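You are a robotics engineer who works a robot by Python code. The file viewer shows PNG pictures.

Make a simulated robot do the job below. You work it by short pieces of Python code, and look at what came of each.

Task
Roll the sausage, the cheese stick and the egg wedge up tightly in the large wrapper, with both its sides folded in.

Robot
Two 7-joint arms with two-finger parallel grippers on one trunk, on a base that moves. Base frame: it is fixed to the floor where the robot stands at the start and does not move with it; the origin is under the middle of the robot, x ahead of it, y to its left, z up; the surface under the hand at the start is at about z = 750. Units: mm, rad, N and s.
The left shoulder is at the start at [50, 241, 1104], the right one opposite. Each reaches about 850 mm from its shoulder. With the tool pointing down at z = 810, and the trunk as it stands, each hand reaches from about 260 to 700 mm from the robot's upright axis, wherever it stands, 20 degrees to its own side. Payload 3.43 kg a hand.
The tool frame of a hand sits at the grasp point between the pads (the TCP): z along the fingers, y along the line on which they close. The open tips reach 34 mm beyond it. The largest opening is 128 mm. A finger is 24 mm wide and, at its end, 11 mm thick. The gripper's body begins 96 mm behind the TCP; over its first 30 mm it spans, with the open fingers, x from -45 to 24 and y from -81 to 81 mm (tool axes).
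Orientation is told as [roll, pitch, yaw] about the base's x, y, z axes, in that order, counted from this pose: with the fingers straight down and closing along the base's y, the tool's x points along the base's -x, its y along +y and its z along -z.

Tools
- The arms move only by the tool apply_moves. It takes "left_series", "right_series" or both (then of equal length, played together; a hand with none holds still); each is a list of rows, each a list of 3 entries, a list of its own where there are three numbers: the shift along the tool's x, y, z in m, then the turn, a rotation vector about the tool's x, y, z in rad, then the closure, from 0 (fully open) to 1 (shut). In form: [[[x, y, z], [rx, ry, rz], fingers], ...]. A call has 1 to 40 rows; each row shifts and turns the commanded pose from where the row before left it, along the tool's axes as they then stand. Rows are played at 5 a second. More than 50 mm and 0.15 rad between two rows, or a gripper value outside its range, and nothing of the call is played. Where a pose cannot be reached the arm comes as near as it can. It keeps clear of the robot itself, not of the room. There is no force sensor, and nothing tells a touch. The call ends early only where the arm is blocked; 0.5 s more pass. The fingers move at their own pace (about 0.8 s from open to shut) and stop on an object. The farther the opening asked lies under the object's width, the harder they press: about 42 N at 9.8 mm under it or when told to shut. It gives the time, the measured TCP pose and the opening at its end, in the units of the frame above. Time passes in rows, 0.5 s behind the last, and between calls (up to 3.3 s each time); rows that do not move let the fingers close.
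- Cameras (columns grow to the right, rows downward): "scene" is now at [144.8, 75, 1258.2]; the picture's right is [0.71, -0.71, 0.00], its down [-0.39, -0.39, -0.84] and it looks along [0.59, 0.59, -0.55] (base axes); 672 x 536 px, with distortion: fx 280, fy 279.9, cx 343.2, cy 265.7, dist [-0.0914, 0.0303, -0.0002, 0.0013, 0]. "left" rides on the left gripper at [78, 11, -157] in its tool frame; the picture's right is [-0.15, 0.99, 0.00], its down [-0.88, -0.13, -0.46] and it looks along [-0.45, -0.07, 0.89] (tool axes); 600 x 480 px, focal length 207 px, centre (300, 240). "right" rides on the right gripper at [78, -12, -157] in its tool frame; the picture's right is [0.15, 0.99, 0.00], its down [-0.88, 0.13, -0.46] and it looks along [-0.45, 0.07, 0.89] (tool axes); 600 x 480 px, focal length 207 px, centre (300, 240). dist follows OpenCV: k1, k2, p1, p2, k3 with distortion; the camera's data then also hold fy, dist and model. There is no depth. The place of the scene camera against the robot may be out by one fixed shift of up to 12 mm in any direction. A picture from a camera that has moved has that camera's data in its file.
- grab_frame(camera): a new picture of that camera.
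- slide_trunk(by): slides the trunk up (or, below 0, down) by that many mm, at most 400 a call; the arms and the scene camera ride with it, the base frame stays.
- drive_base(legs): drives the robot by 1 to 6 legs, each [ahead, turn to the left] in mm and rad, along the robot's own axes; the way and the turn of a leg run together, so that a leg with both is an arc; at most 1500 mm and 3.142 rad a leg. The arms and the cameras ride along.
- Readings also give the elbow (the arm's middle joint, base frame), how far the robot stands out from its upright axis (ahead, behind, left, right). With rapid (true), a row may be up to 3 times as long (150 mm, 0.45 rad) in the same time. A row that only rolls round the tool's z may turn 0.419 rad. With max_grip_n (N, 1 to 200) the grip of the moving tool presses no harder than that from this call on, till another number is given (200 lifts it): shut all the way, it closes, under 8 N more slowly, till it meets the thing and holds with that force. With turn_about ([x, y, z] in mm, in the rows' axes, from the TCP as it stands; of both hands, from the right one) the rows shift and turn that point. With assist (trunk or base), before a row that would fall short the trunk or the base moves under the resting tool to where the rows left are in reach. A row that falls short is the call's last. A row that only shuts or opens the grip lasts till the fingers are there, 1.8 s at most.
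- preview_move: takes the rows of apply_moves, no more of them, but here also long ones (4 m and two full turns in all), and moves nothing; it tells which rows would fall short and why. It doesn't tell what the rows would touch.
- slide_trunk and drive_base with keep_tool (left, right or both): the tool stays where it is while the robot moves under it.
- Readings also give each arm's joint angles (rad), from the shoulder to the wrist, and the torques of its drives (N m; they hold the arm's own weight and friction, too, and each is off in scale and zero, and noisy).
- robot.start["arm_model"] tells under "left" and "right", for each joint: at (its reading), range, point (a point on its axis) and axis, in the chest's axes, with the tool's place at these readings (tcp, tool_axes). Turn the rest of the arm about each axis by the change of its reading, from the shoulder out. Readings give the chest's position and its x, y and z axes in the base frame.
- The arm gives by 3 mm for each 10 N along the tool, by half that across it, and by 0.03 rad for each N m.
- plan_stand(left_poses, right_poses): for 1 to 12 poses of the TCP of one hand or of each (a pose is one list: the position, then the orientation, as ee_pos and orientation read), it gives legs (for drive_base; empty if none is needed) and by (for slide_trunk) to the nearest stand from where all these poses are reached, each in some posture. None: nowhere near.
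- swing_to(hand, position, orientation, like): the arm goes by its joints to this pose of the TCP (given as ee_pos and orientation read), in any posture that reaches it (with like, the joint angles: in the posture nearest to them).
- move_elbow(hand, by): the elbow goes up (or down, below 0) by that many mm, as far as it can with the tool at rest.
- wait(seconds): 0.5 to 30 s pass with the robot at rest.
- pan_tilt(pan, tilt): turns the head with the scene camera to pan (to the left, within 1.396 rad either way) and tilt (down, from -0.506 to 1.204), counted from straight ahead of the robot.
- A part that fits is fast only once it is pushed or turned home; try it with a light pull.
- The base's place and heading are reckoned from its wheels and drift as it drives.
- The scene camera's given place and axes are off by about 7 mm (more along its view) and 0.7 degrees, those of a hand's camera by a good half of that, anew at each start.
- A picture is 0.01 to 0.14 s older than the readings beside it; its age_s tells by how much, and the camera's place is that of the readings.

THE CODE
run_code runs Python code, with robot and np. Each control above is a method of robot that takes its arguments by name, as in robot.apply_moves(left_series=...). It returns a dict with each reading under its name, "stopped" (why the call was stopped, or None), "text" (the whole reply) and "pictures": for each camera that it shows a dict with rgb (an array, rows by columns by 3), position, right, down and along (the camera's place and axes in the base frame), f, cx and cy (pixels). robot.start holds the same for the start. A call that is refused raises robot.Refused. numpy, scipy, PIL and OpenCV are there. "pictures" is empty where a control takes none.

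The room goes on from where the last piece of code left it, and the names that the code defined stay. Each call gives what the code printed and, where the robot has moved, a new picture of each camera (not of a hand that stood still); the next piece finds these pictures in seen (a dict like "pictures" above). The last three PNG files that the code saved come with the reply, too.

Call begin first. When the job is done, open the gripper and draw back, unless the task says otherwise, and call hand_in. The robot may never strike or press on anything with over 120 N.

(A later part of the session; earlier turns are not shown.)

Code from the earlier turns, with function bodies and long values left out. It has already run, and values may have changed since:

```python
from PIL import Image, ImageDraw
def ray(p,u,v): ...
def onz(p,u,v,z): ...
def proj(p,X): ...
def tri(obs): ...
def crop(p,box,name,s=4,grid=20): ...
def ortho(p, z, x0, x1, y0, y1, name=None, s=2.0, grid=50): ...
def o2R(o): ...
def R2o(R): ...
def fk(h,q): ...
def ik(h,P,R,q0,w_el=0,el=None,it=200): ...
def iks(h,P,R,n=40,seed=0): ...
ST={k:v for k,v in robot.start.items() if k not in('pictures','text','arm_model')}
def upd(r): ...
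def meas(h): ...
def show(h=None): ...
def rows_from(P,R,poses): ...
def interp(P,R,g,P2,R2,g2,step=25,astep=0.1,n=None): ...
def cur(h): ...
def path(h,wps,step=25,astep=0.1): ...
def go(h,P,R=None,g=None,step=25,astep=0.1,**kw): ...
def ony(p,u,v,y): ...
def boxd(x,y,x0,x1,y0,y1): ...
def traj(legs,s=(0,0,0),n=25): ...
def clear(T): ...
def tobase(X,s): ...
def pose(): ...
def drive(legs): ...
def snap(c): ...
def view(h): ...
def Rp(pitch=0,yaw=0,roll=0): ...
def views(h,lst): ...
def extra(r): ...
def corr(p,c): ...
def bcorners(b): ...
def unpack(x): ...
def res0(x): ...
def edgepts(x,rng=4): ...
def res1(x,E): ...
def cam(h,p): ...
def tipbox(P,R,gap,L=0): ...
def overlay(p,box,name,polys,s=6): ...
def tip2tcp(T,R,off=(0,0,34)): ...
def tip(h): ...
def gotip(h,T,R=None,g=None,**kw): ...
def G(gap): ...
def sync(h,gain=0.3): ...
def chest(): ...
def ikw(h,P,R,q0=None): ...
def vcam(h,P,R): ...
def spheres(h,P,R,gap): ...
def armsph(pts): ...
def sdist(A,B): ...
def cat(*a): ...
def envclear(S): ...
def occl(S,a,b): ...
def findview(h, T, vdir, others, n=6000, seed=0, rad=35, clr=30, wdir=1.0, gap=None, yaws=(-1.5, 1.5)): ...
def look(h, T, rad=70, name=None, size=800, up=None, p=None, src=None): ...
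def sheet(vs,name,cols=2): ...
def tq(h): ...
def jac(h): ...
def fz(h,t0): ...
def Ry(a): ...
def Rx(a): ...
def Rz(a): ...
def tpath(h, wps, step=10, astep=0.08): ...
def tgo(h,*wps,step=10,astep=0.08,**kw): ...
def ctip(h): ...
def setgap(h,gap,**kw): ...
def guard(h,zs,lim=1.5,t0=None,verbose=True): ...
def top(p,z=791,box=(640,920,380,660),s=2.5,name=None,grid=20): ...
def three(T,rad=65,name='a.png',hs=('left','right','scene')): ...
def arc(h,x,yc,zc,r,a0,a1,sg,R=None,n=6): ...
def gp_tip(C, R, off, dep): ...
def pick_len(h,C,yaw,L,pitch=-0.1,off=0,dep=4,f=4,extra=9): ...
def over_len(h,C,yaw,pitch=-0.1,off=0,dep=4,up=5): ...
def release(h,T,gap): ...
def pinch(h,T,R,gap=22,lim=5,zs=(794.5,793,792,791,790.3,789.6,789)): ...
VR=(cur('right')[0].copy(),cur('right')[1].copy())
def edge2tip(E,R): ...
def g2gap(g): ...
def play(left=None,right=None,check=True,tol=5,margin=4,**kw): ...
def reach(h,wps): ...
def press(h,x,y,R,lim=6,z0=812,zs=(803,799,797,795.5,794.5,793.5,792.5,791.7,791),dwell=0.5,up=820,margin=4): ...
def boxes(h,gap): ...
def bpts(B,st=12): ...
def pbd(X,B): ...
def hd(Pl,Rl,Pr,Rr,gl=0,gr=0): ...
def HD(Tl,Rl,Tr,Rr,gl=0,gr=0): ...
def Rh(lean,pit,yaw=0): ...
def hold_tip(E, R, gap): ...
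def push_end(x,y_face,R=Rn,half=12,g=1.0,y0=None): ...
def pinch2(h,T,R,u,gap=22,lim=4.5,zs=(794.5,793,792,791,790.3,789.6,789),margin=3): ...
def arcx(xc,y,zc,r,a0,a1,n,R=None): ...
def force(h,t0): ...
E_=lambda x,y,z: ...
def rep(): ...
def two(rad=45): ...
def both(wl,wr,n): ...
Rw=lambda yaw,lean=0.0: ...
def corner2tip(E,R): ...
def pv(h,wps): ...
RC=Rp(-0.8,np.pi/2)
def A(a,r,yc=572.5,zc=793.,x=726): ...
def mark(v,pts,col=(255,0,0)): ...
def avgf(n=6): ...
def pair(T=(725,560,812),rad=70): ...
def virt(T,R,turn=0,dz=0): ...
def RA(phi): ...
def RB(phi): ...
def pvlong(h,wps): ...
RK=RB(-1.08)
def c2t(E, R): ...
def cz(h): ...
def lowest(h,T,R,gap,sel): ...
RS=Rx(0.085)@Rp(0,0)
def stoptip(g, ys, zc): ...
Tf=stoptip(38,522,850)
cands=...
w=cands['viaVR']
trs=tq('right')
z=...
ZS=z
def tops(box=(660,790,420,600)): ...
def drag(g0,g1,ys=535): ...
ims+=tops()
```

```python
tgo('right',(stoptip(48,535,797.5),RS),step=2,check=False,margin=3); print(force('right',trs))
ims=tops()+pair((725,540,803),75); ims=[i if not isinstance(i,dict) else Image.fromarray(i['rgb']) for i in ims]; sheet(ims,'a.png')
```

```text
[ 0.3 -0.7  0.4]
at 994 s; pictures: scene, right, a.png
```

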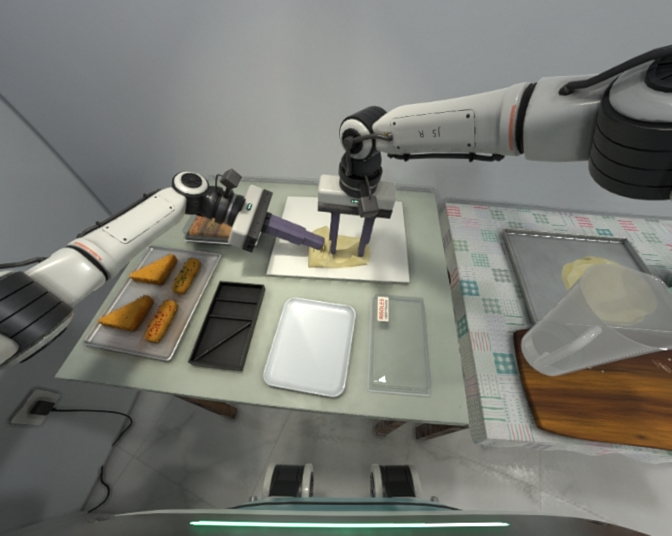

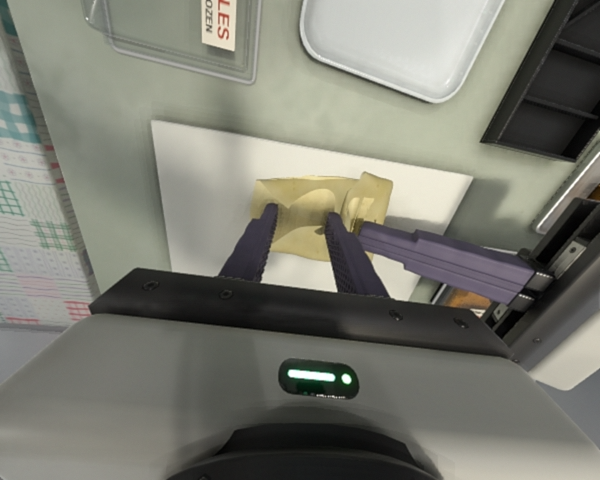

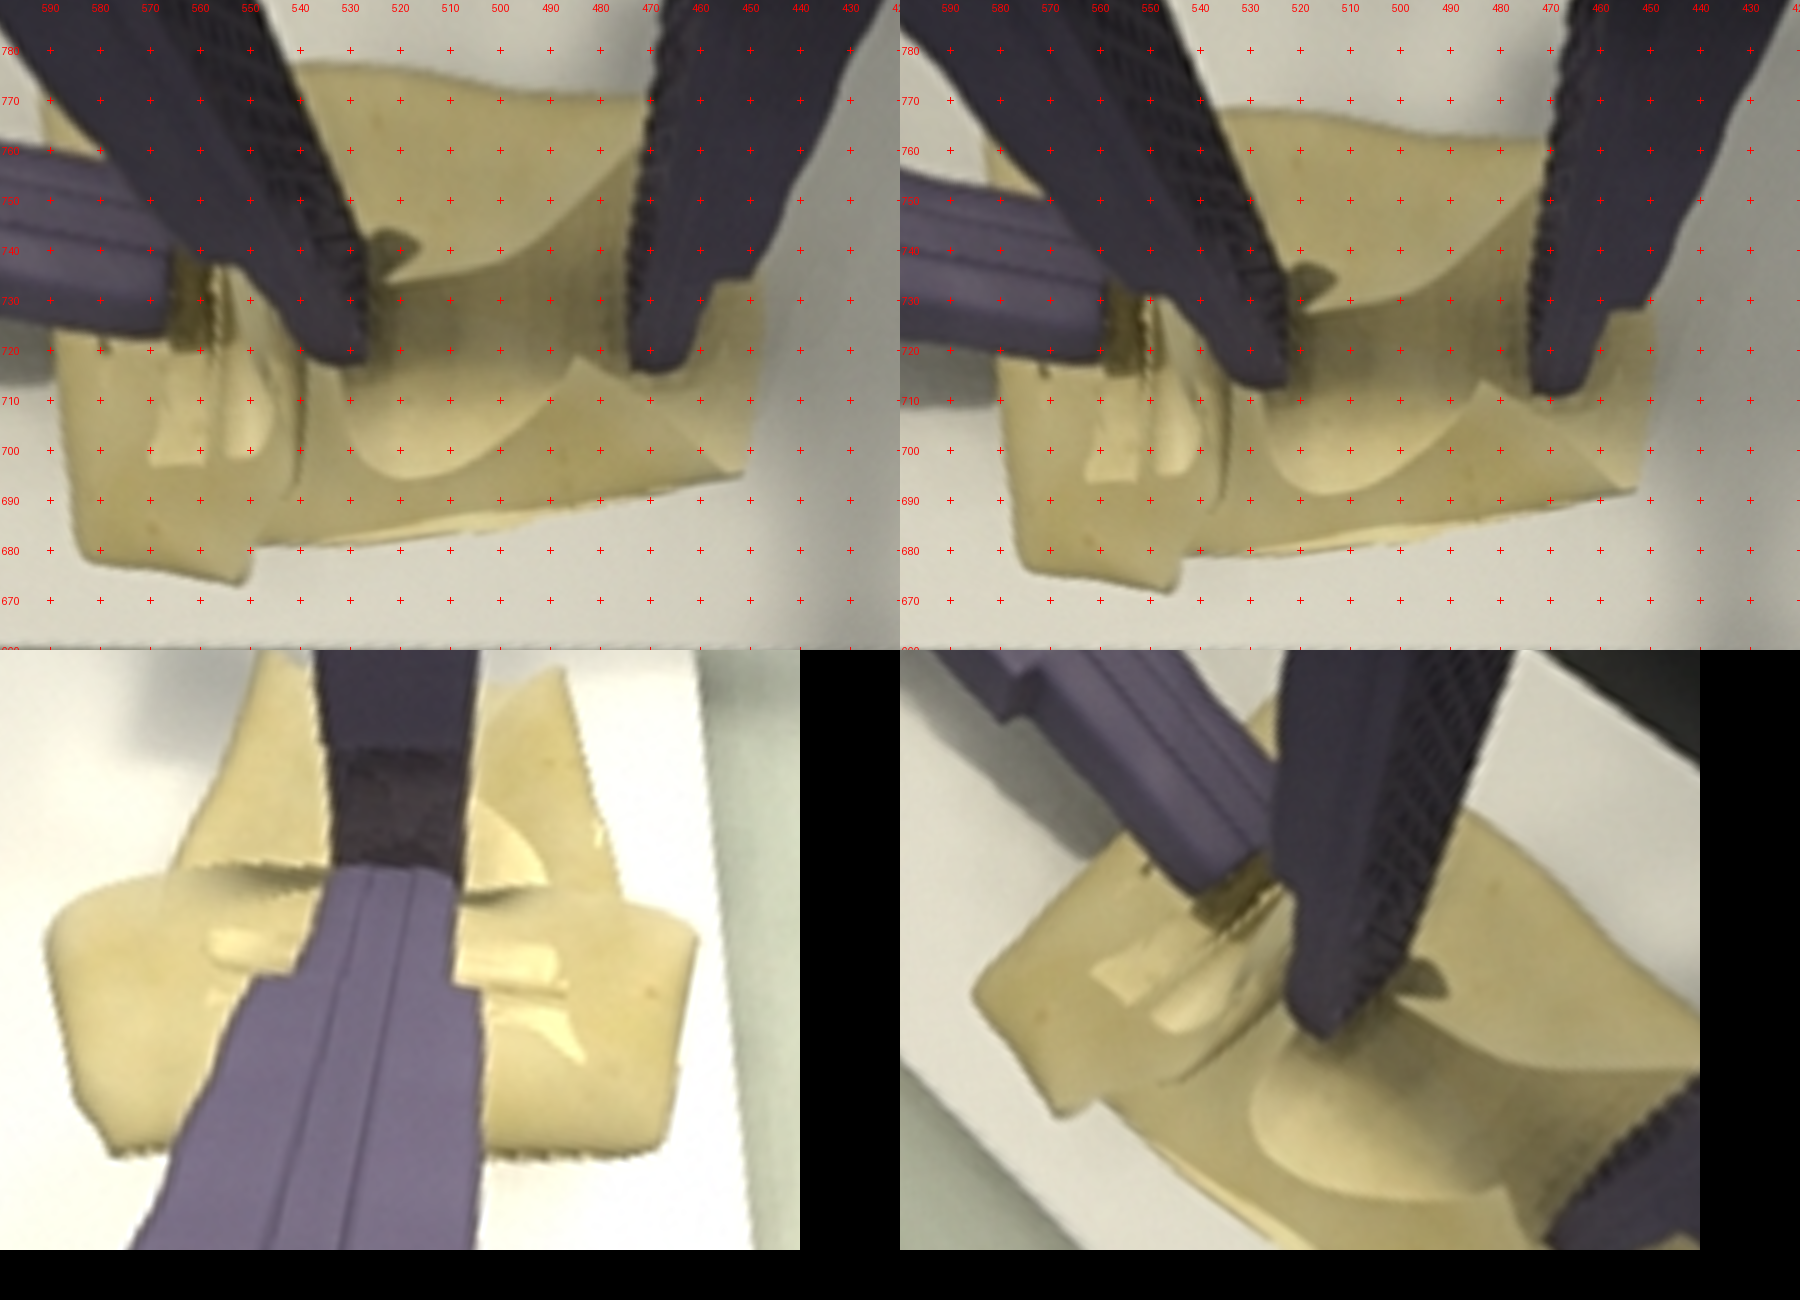

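```python
tgo('right',(stoptip(42,535,797.5),RS,G(42)),step=1.5,check=False,margin=3); trs=tq('right')
for z in (795,794,793.3,792.6):
    tgo('right',(stoptip(42,535.5,z),RS),step=3,check=False,tol=8,margin=3); f=fz('right',trs); print(z,tip('right'),round(f,1))
    if f>2: break
ZS=z
drag(42,54,535.5); ims=tops()
tgo('right',(stoptip(54,535.5,797.5),RS),step=2,check=False,margin=3)
ims+=tops(); sheet(ims,'a.png')
```

```text
795 [726.899 504.72  796.826] 1.7
794 [727.199 504.22  796.226] 0.7
793.3 [727.199 504.32  796.126] 2.5
53.7 [725.431 498.887 796.323] [ 1.3  0.6 -4.7]
at 1001 s; pictures: scene, right, a.png
```

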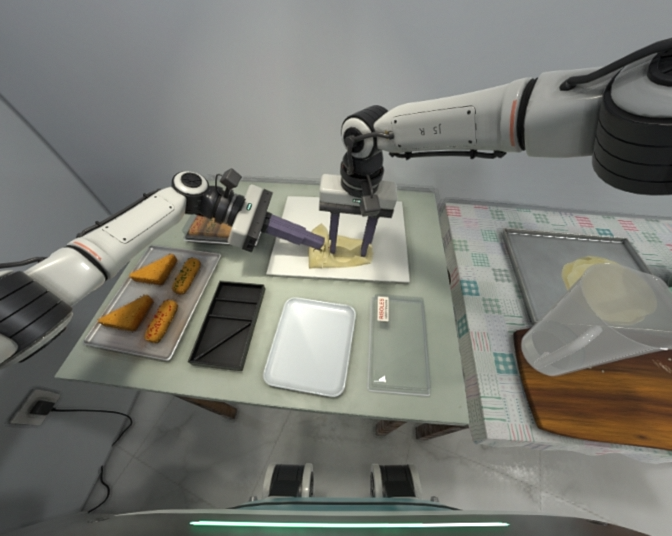

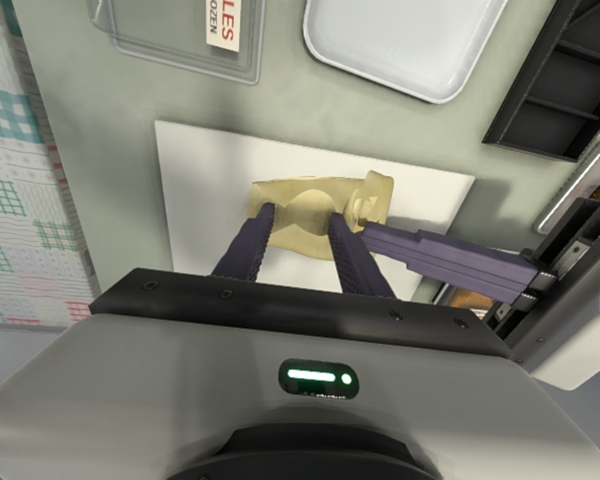

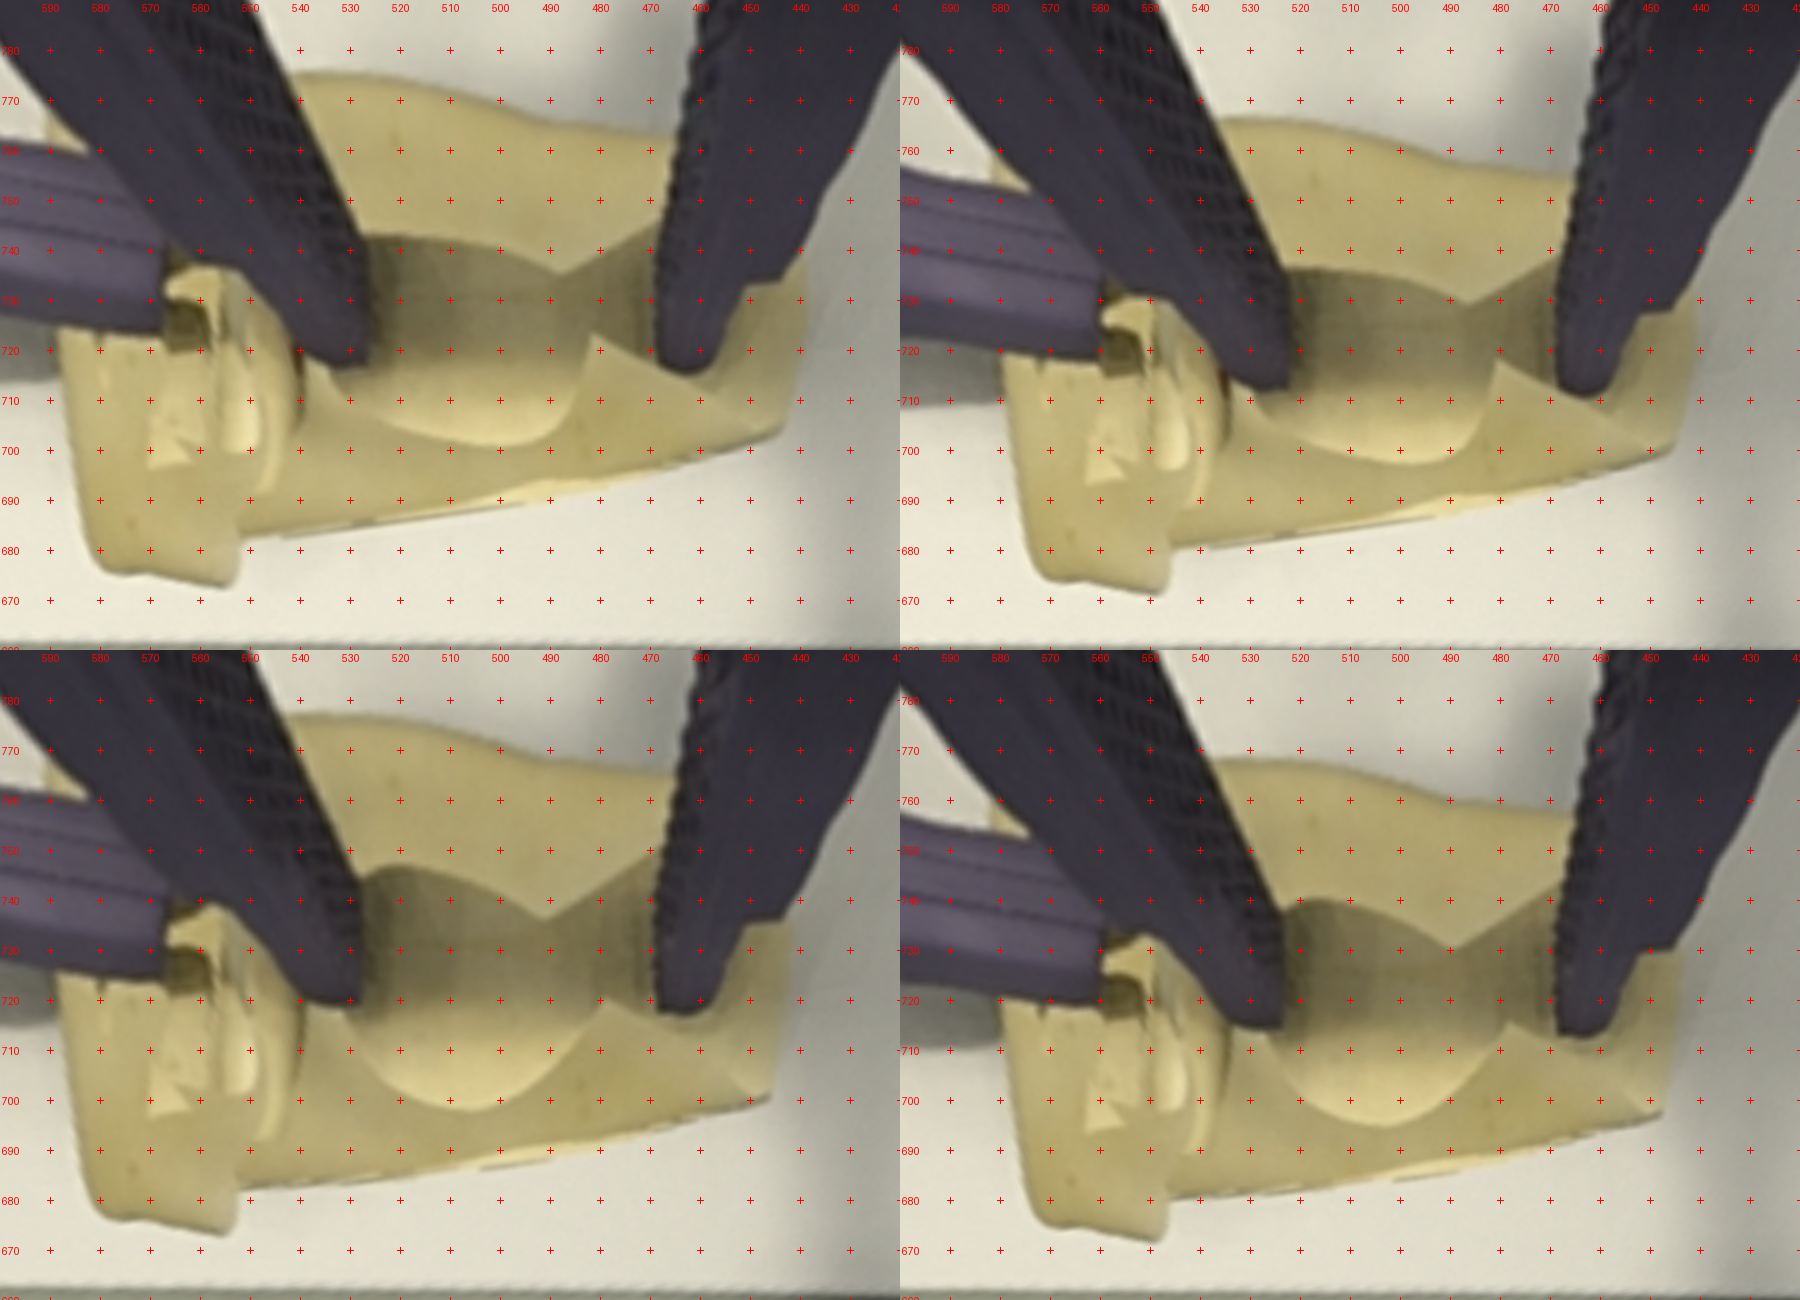

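```python
tgo('right',(stoptip(44,535.5,797.8),RS,G(44)),step=1.5,check=False,margin=3)
tgo('left',(c2t([725.5,561,812.5],RK),RK),step=3,check=False,margin=3)
trs=tq('right')
for z in (795,793.6):
    tgo('right',(stoptip(44,536,z),RS),step=3,check=False,tol=8,margin=3); f=fz('right',trs); print(z,tip('right'),round(f,1))
ZS=z
drag(44,54,536); ims=tops()
tgo('right',(stoptip(54,536,797.5),RS),step=2,check=False,margin=3)
ims+=tops(); sheet(ims,'a.png')
sheet(pair((725,550,803),75),'b.png')
```

```text
795 [726.363 501.786 797.223] 1.0
793.6 [726.063 503.786 796.023] 0.2
53.9 [726.331 499.187 796.723] [-0.9 -0.3  1. ]
at 1008 s; pictures: scene, a.png, b.png
```

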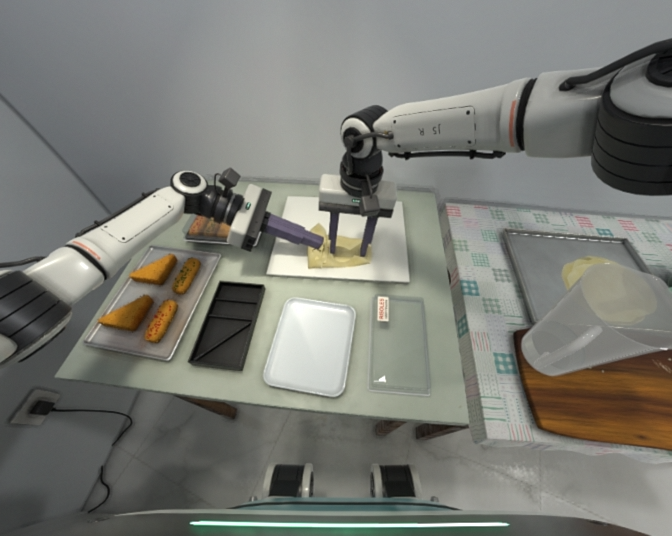

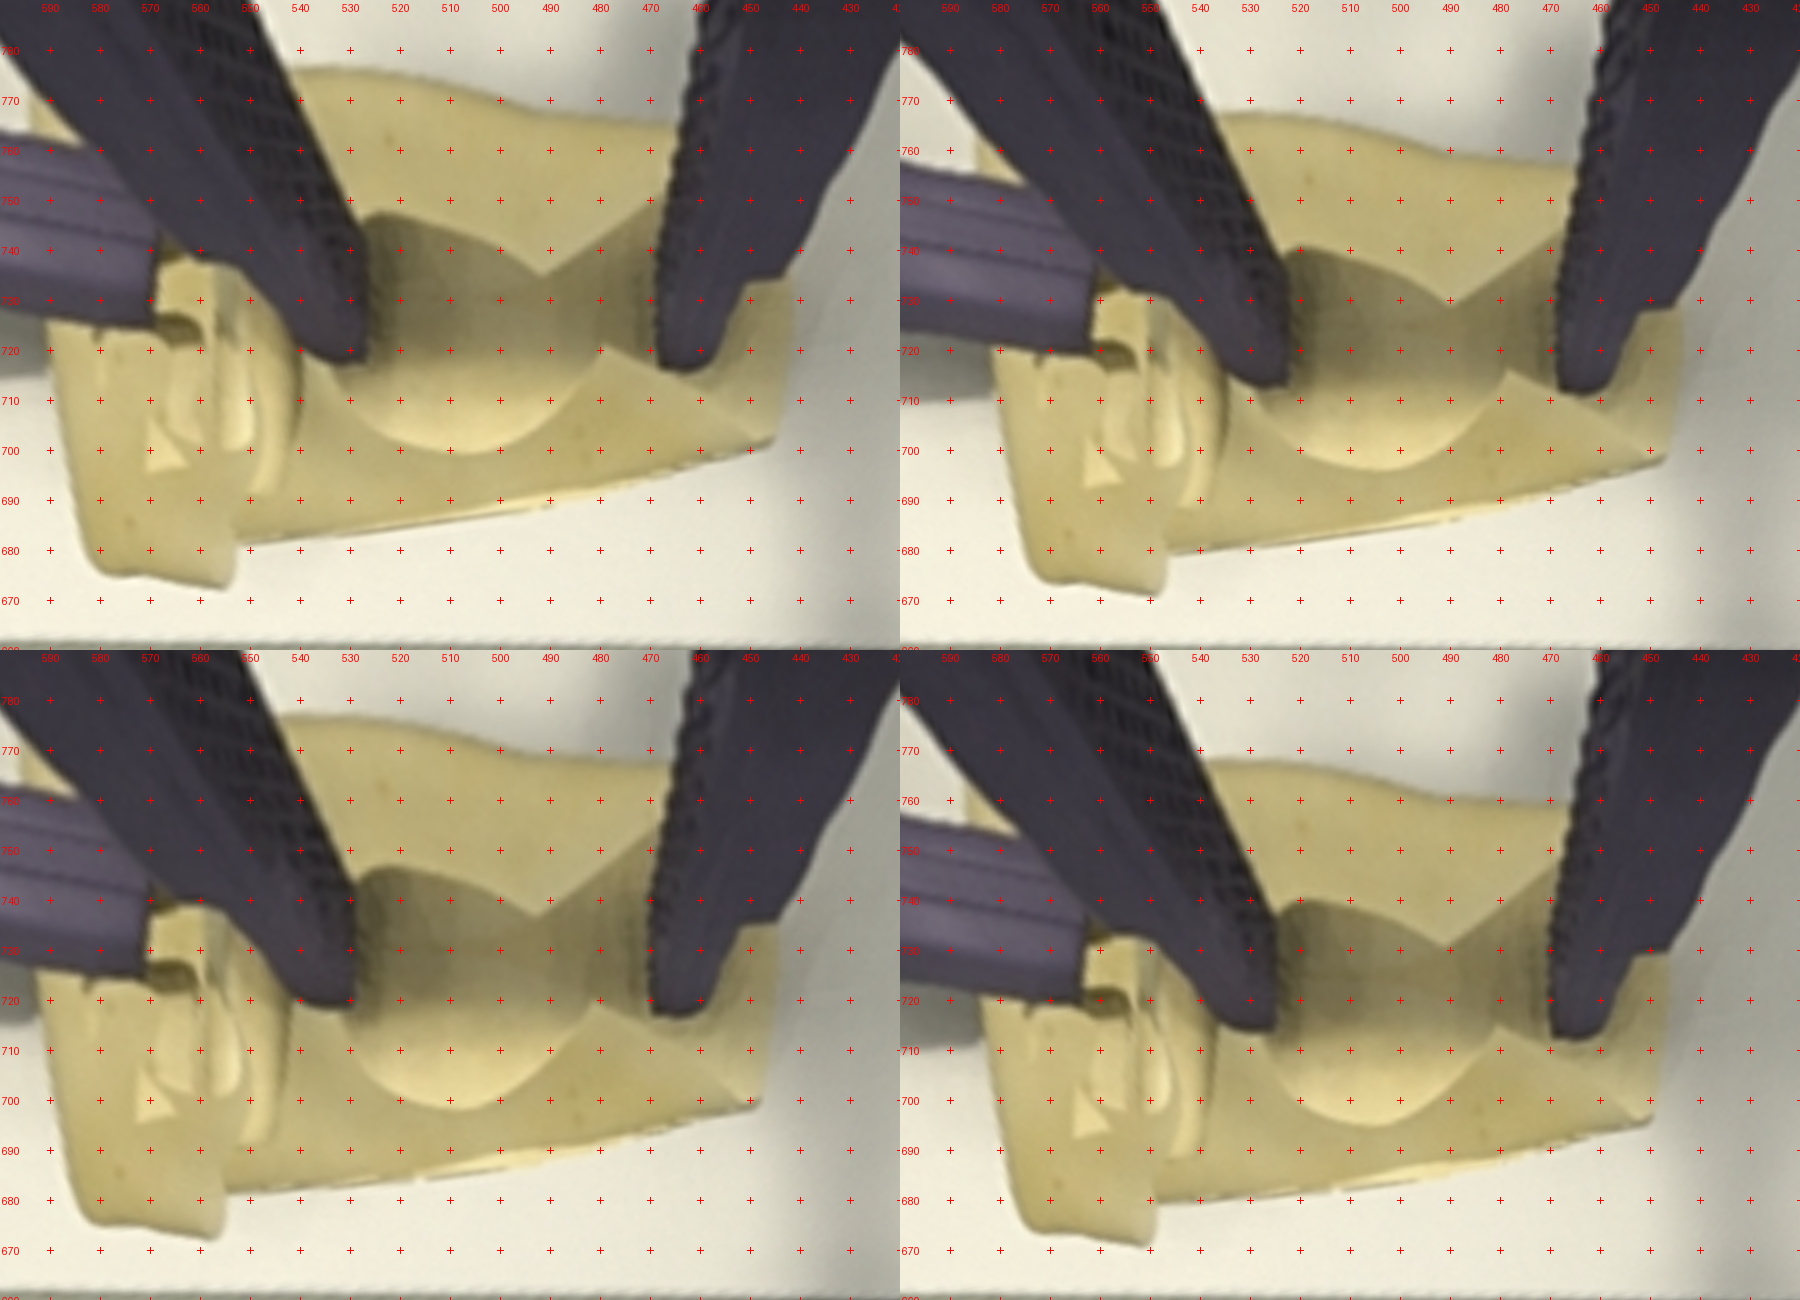

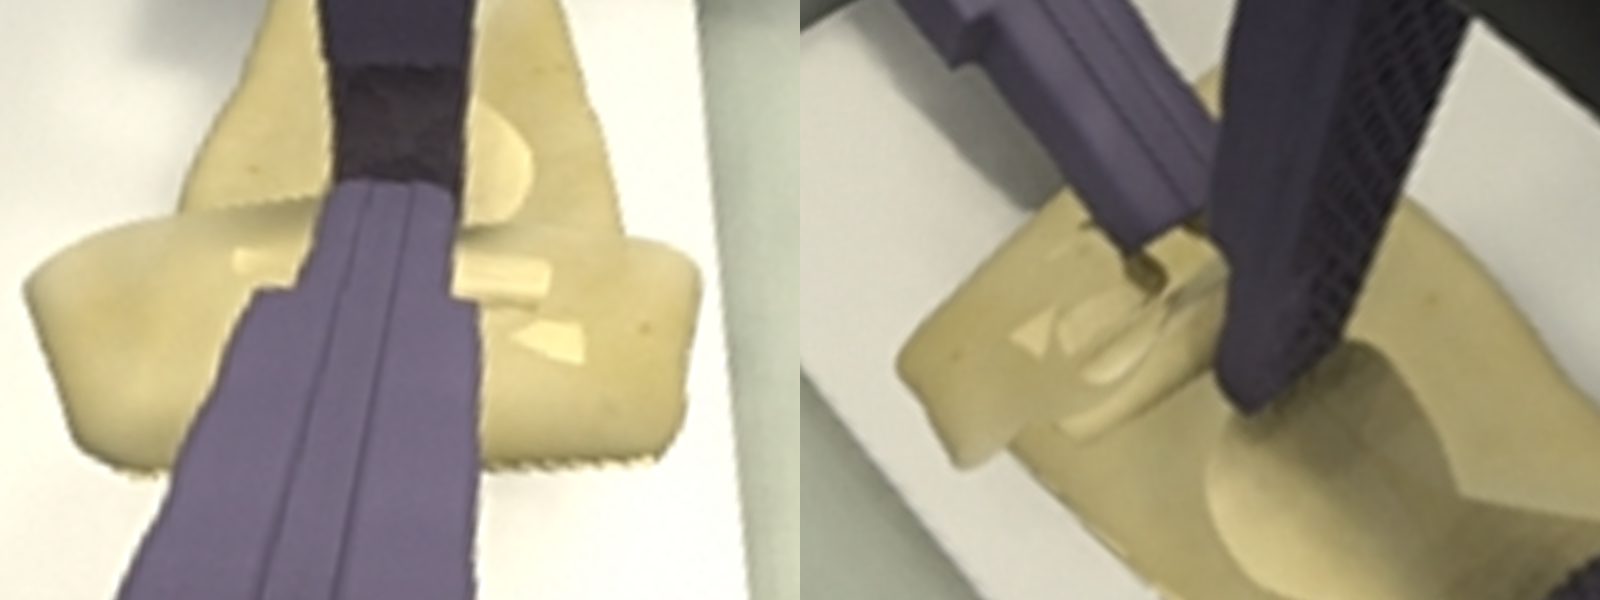

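```python
tgo('right',(stoptip(44,536,797.8),RS,G(44)),step=1.5,check=False,margin=3)
tgo('left',(c2t([725.5,561,812],RK),RK),step=3,check=False,margin=3)
trs=tq('right')
for z in (795,793.6,792.8):
    tgo('right',(stoptip(44,536,z),RS),step=3,check=False,tol=8,margin=3); f=fz('right',trs); print(z,tip('right'),round(f,1))
ZS=z
drag(44,56,536); ims=tops()
tgo('right',(stoptip(56,535.5,797),RS),step=2,check=False,margin=3)
ims+=tops(); sheet(ims,'a.png')
sheet(pair((725,550,803),75),'b.png')
```

```text
795 [726.231 503.087 796.923] 0.7
793.6 [726.631 503.087 796.423] 0.4
792.8 [726.631 503.087 796.323] 2.3
56.0 [725.904 499.253 796.92 ] [-0.1 -1.  -2.5]
at 1015 s; pictures: scene, a.png, b.png
```

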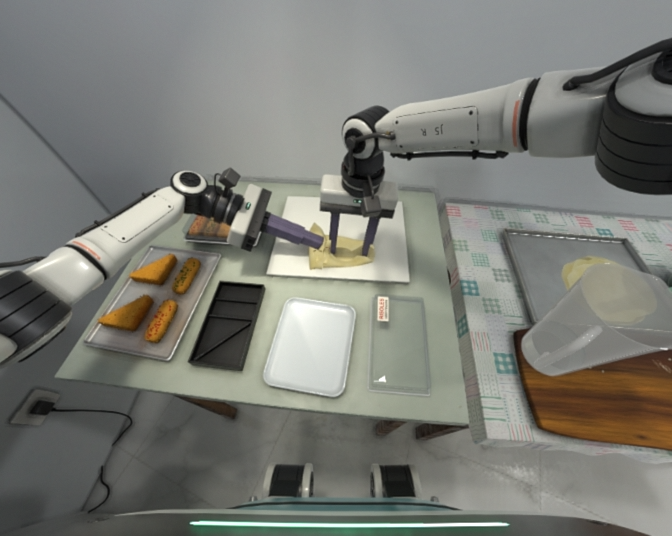

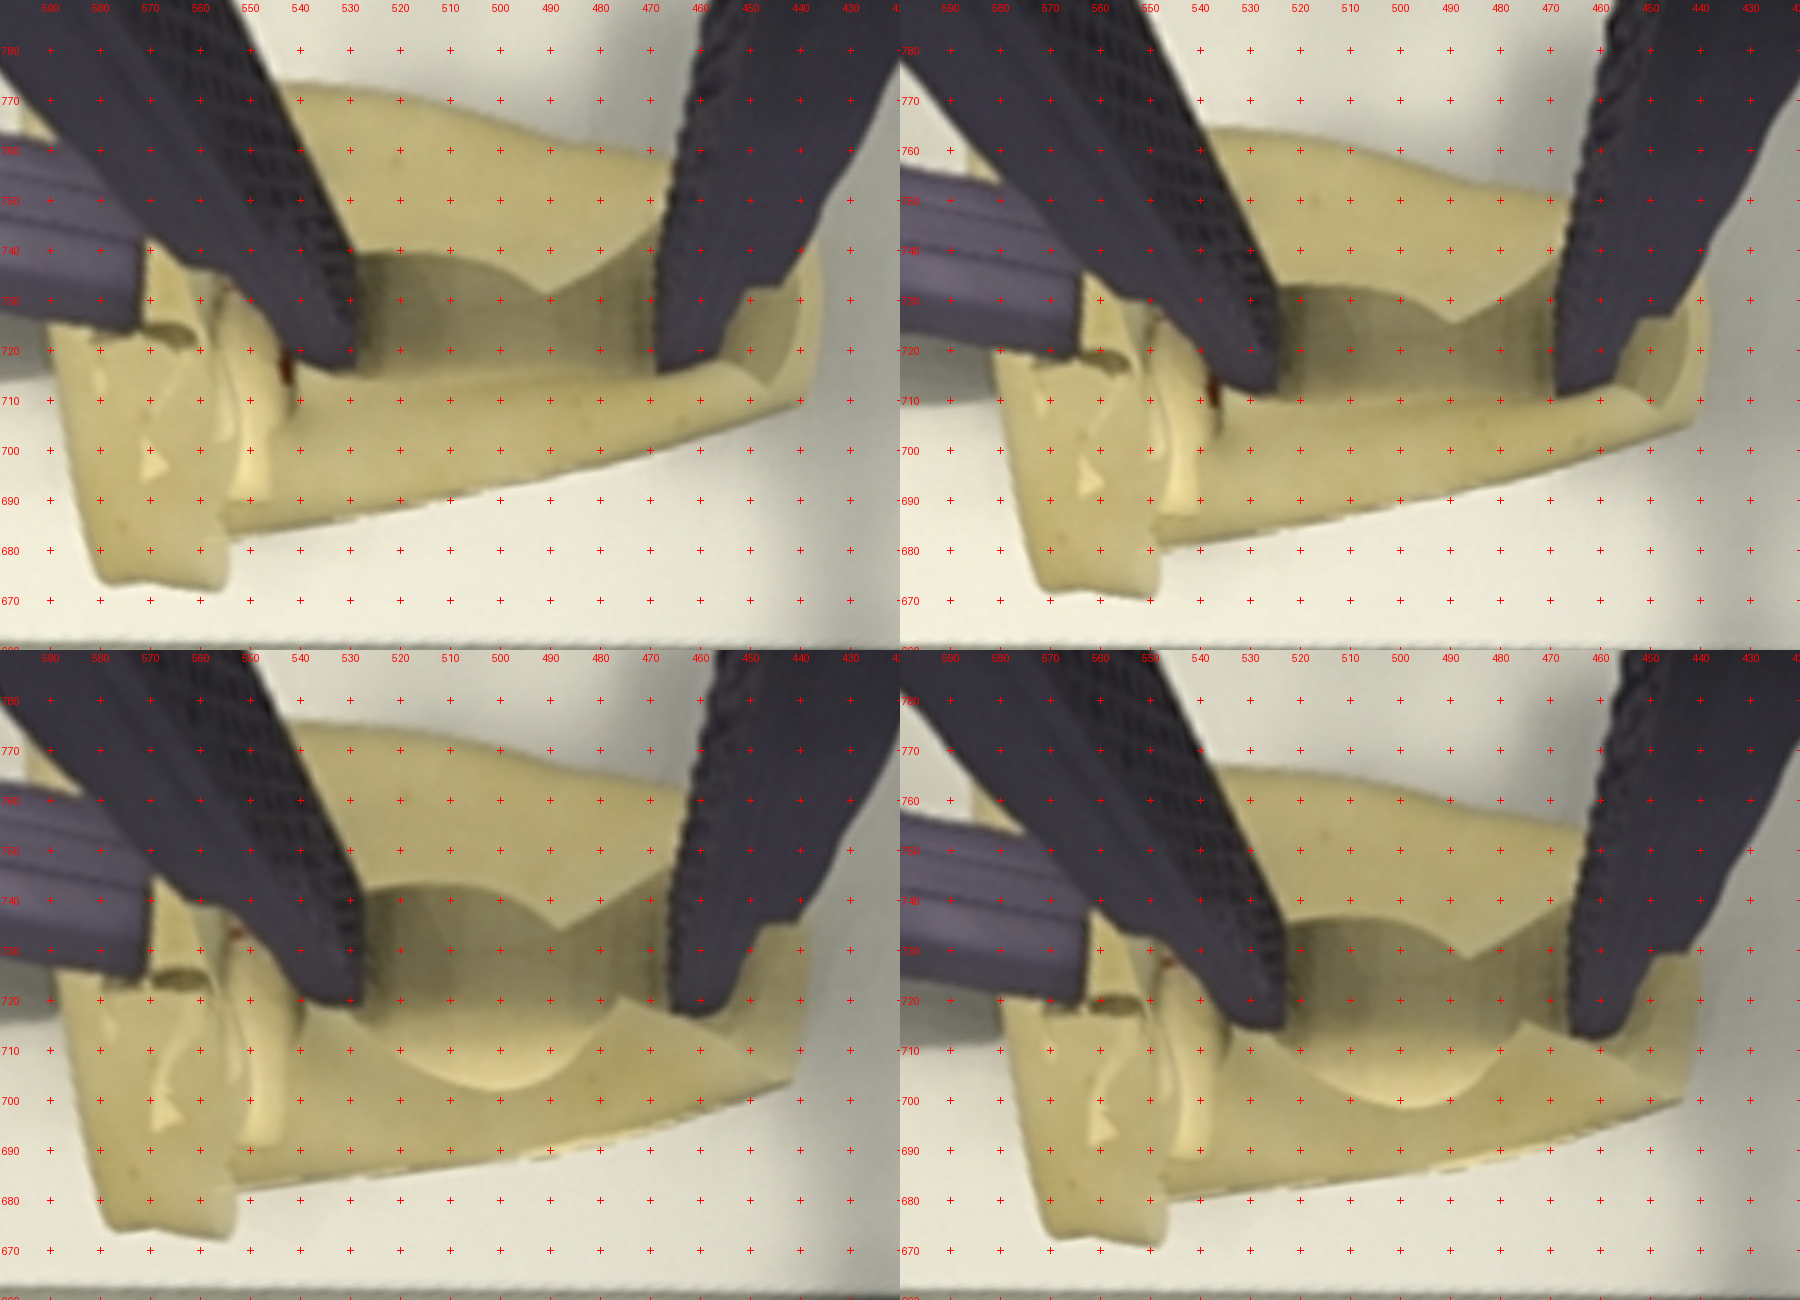

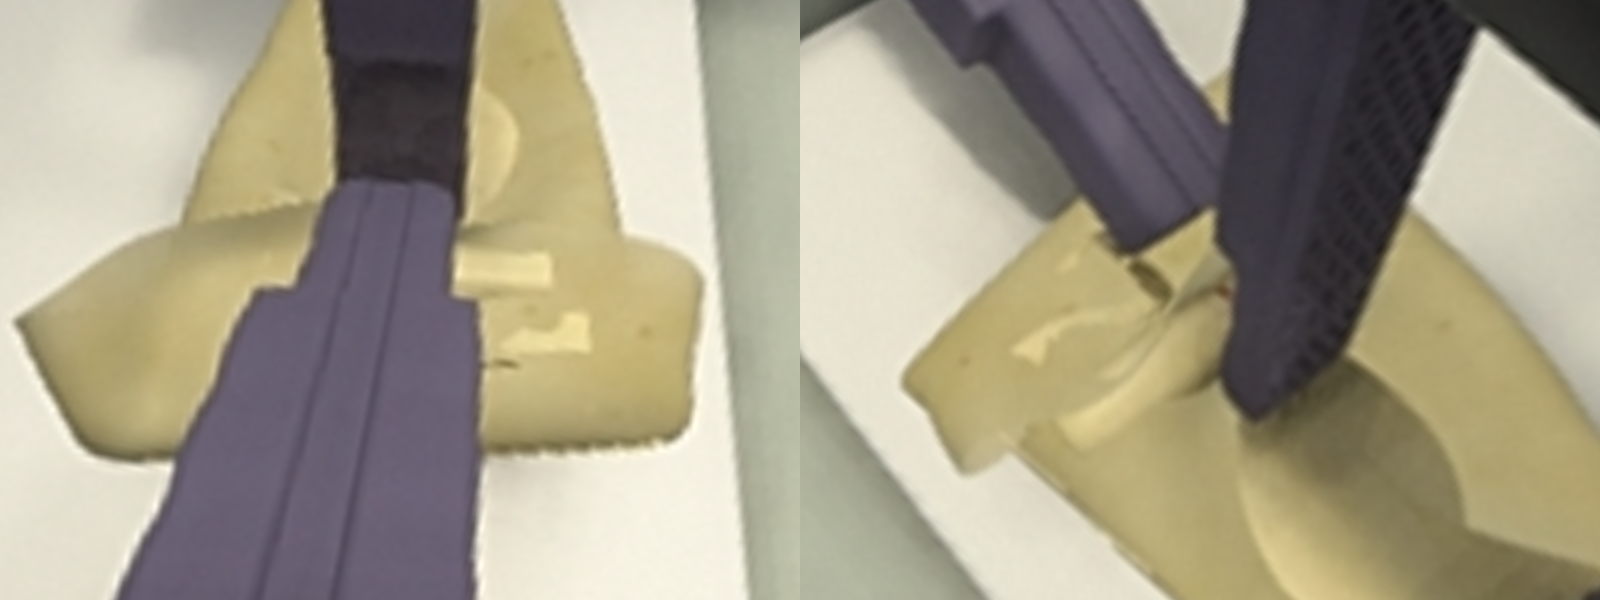

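```python
tl=tq('left')
for z in (810,808.8,807.8):
    tgo('left',(c2t([725.5,561,z],RK),RK),step=3,check=False,tol=8,margin=3); f=fz('left',tl); print(z,cz('left'),round(f,1))
    if f>1.3: break
ZK=z
tgo('right',(stoptip(56,530,803),RS),(stoptip(56,520,830),RS),([726,470,870],Rx(0.3)@Rp(0,0)),step=10,margin=3)
tgo('right',w[2],(VR[0]+34*VR[1][:,2],VR[1],1.0),step=20,astep=0.1,max_grip_n=200)
vs=three([728,555,808],75); pl=vs[0]['src']
sheet([Image.fromarray(v['rgb']) for v in vs]+[top(pl,812,(650,800,410,610),4,None,10)],'a.png')
```

```text
810 [725.572 559.817 810.241] 0.1
808.8 [726.04  560.216 809.24 ] 0.5
807.8 [726.24  560.216 808.44 ] 0.7
at 1022 s; pictures: scene, right, left, a.png
```

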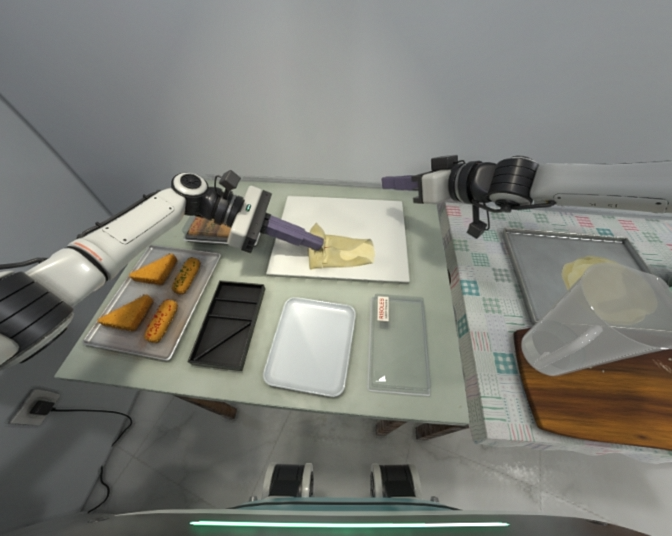

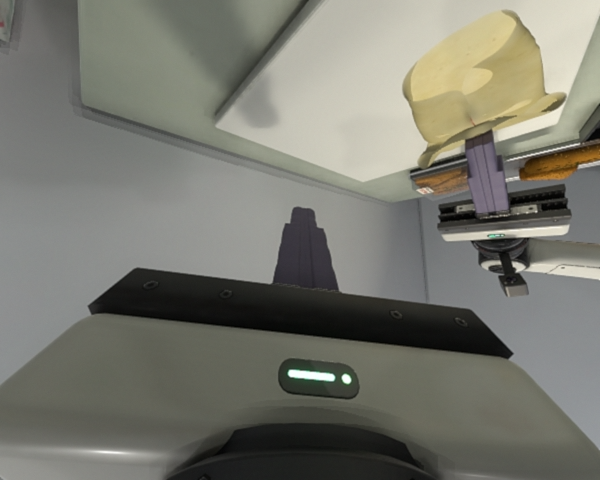

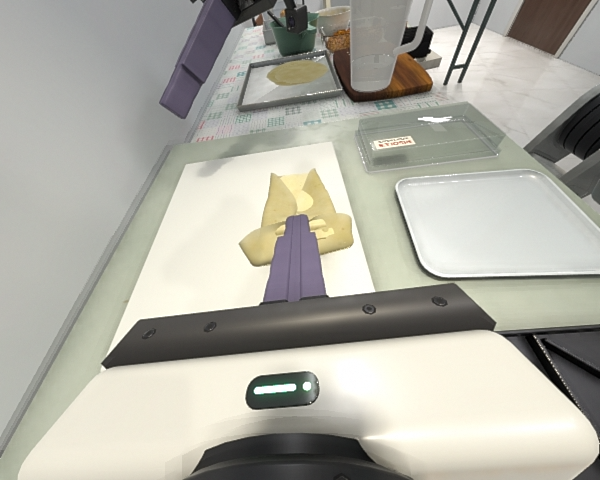

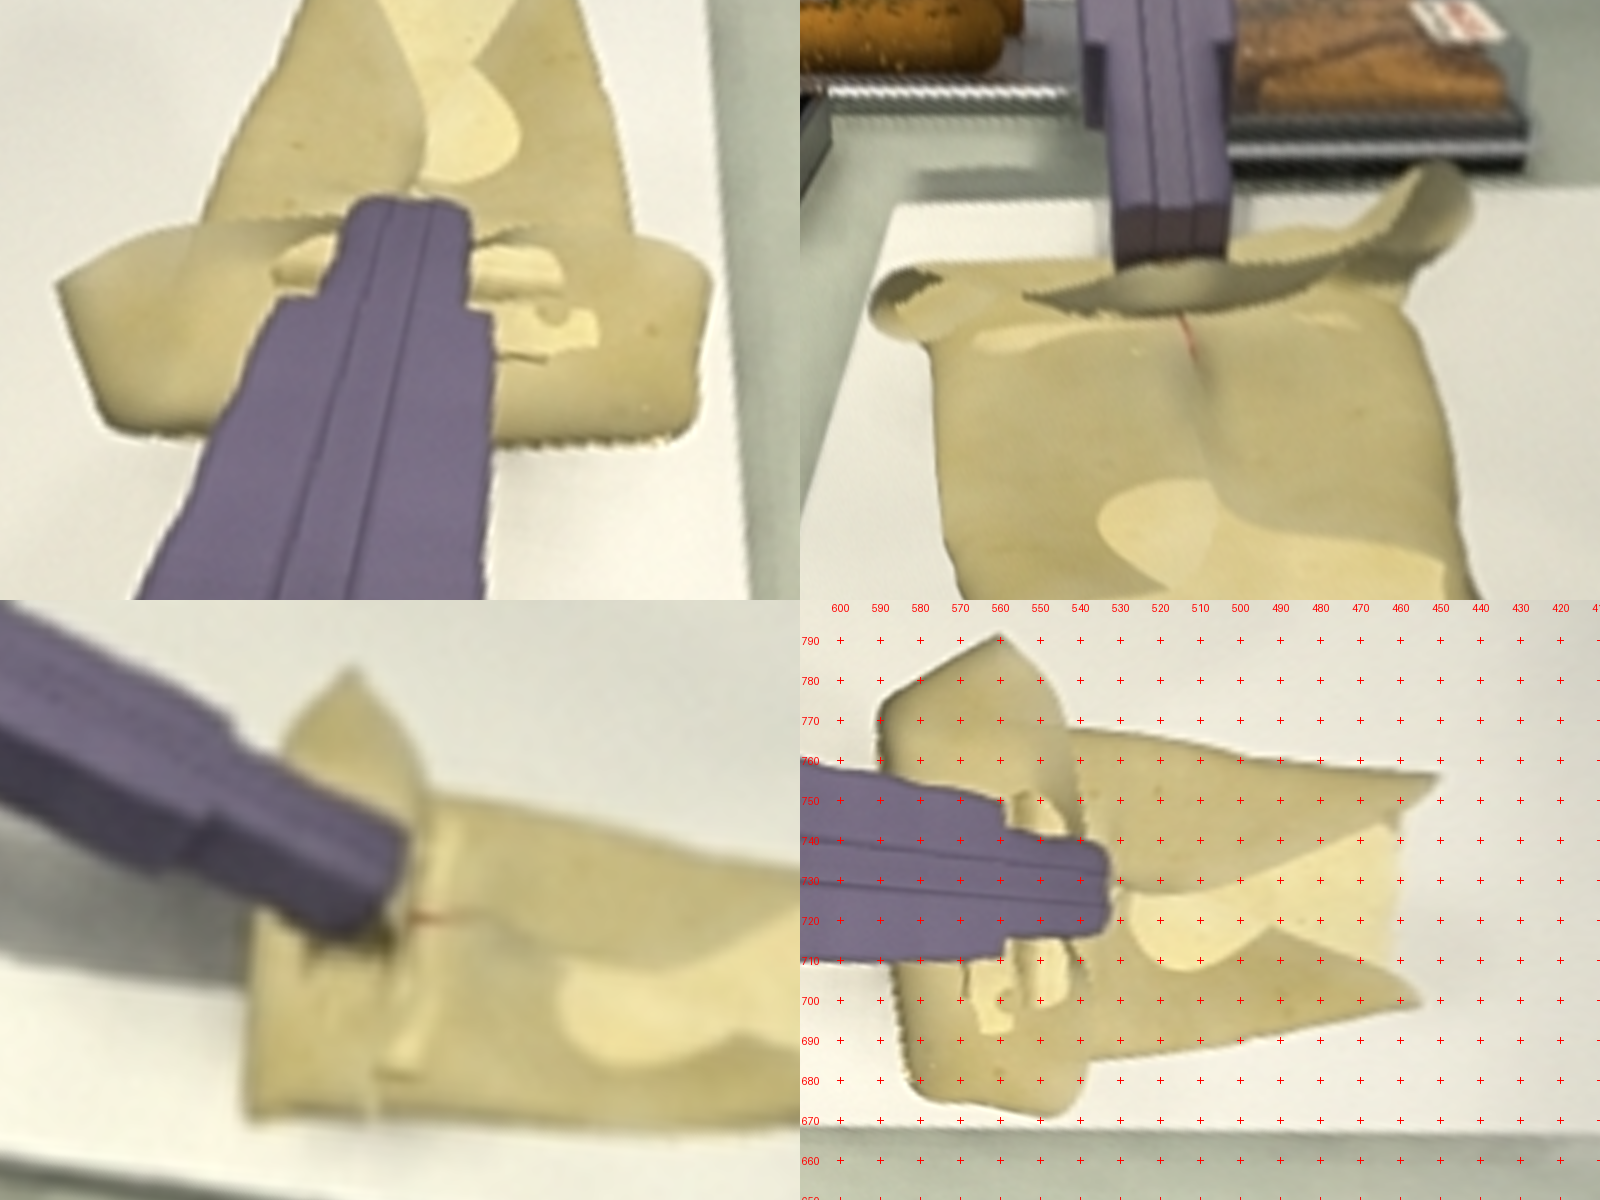

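```python
tgo('left',(c2t([725.5,561,807],RK),RK),step=3,check=False,tol=8,margin=3)
Ce=lambda z,y=566,x=725: (corner2tip([x,y,z],RC),RC)
print(HD(ctip('left'),RK,Ce(795)[0],RC,0,74),HD(ctip('left'),RK,Ce(840)[0],RC,0,88))
tgo('right',([770,480,865],Rp(-0.95,1.4),G(88)),Ce(842,555),step=20,astep=0.1,max_grip_n=200)
ims=pair((725,560,812))
tgo('right',Ce(835),Ce(812),step=6,margin=3); ims+=pair((725,560,812))
sync('right'); tr=tq('right')
tgo('right',Ce(796),step=4,margin=3,check=False); print(cz('right'),force('right',tr)); ims+=pair((725,560,812))
sheet(ims,'a.png')
```

```text
17.8 20.9
[726.466 567.227 797.852] [ 1.2  1.1 -3.3]
at 1029 s; pictures: scene, right, a.png
```

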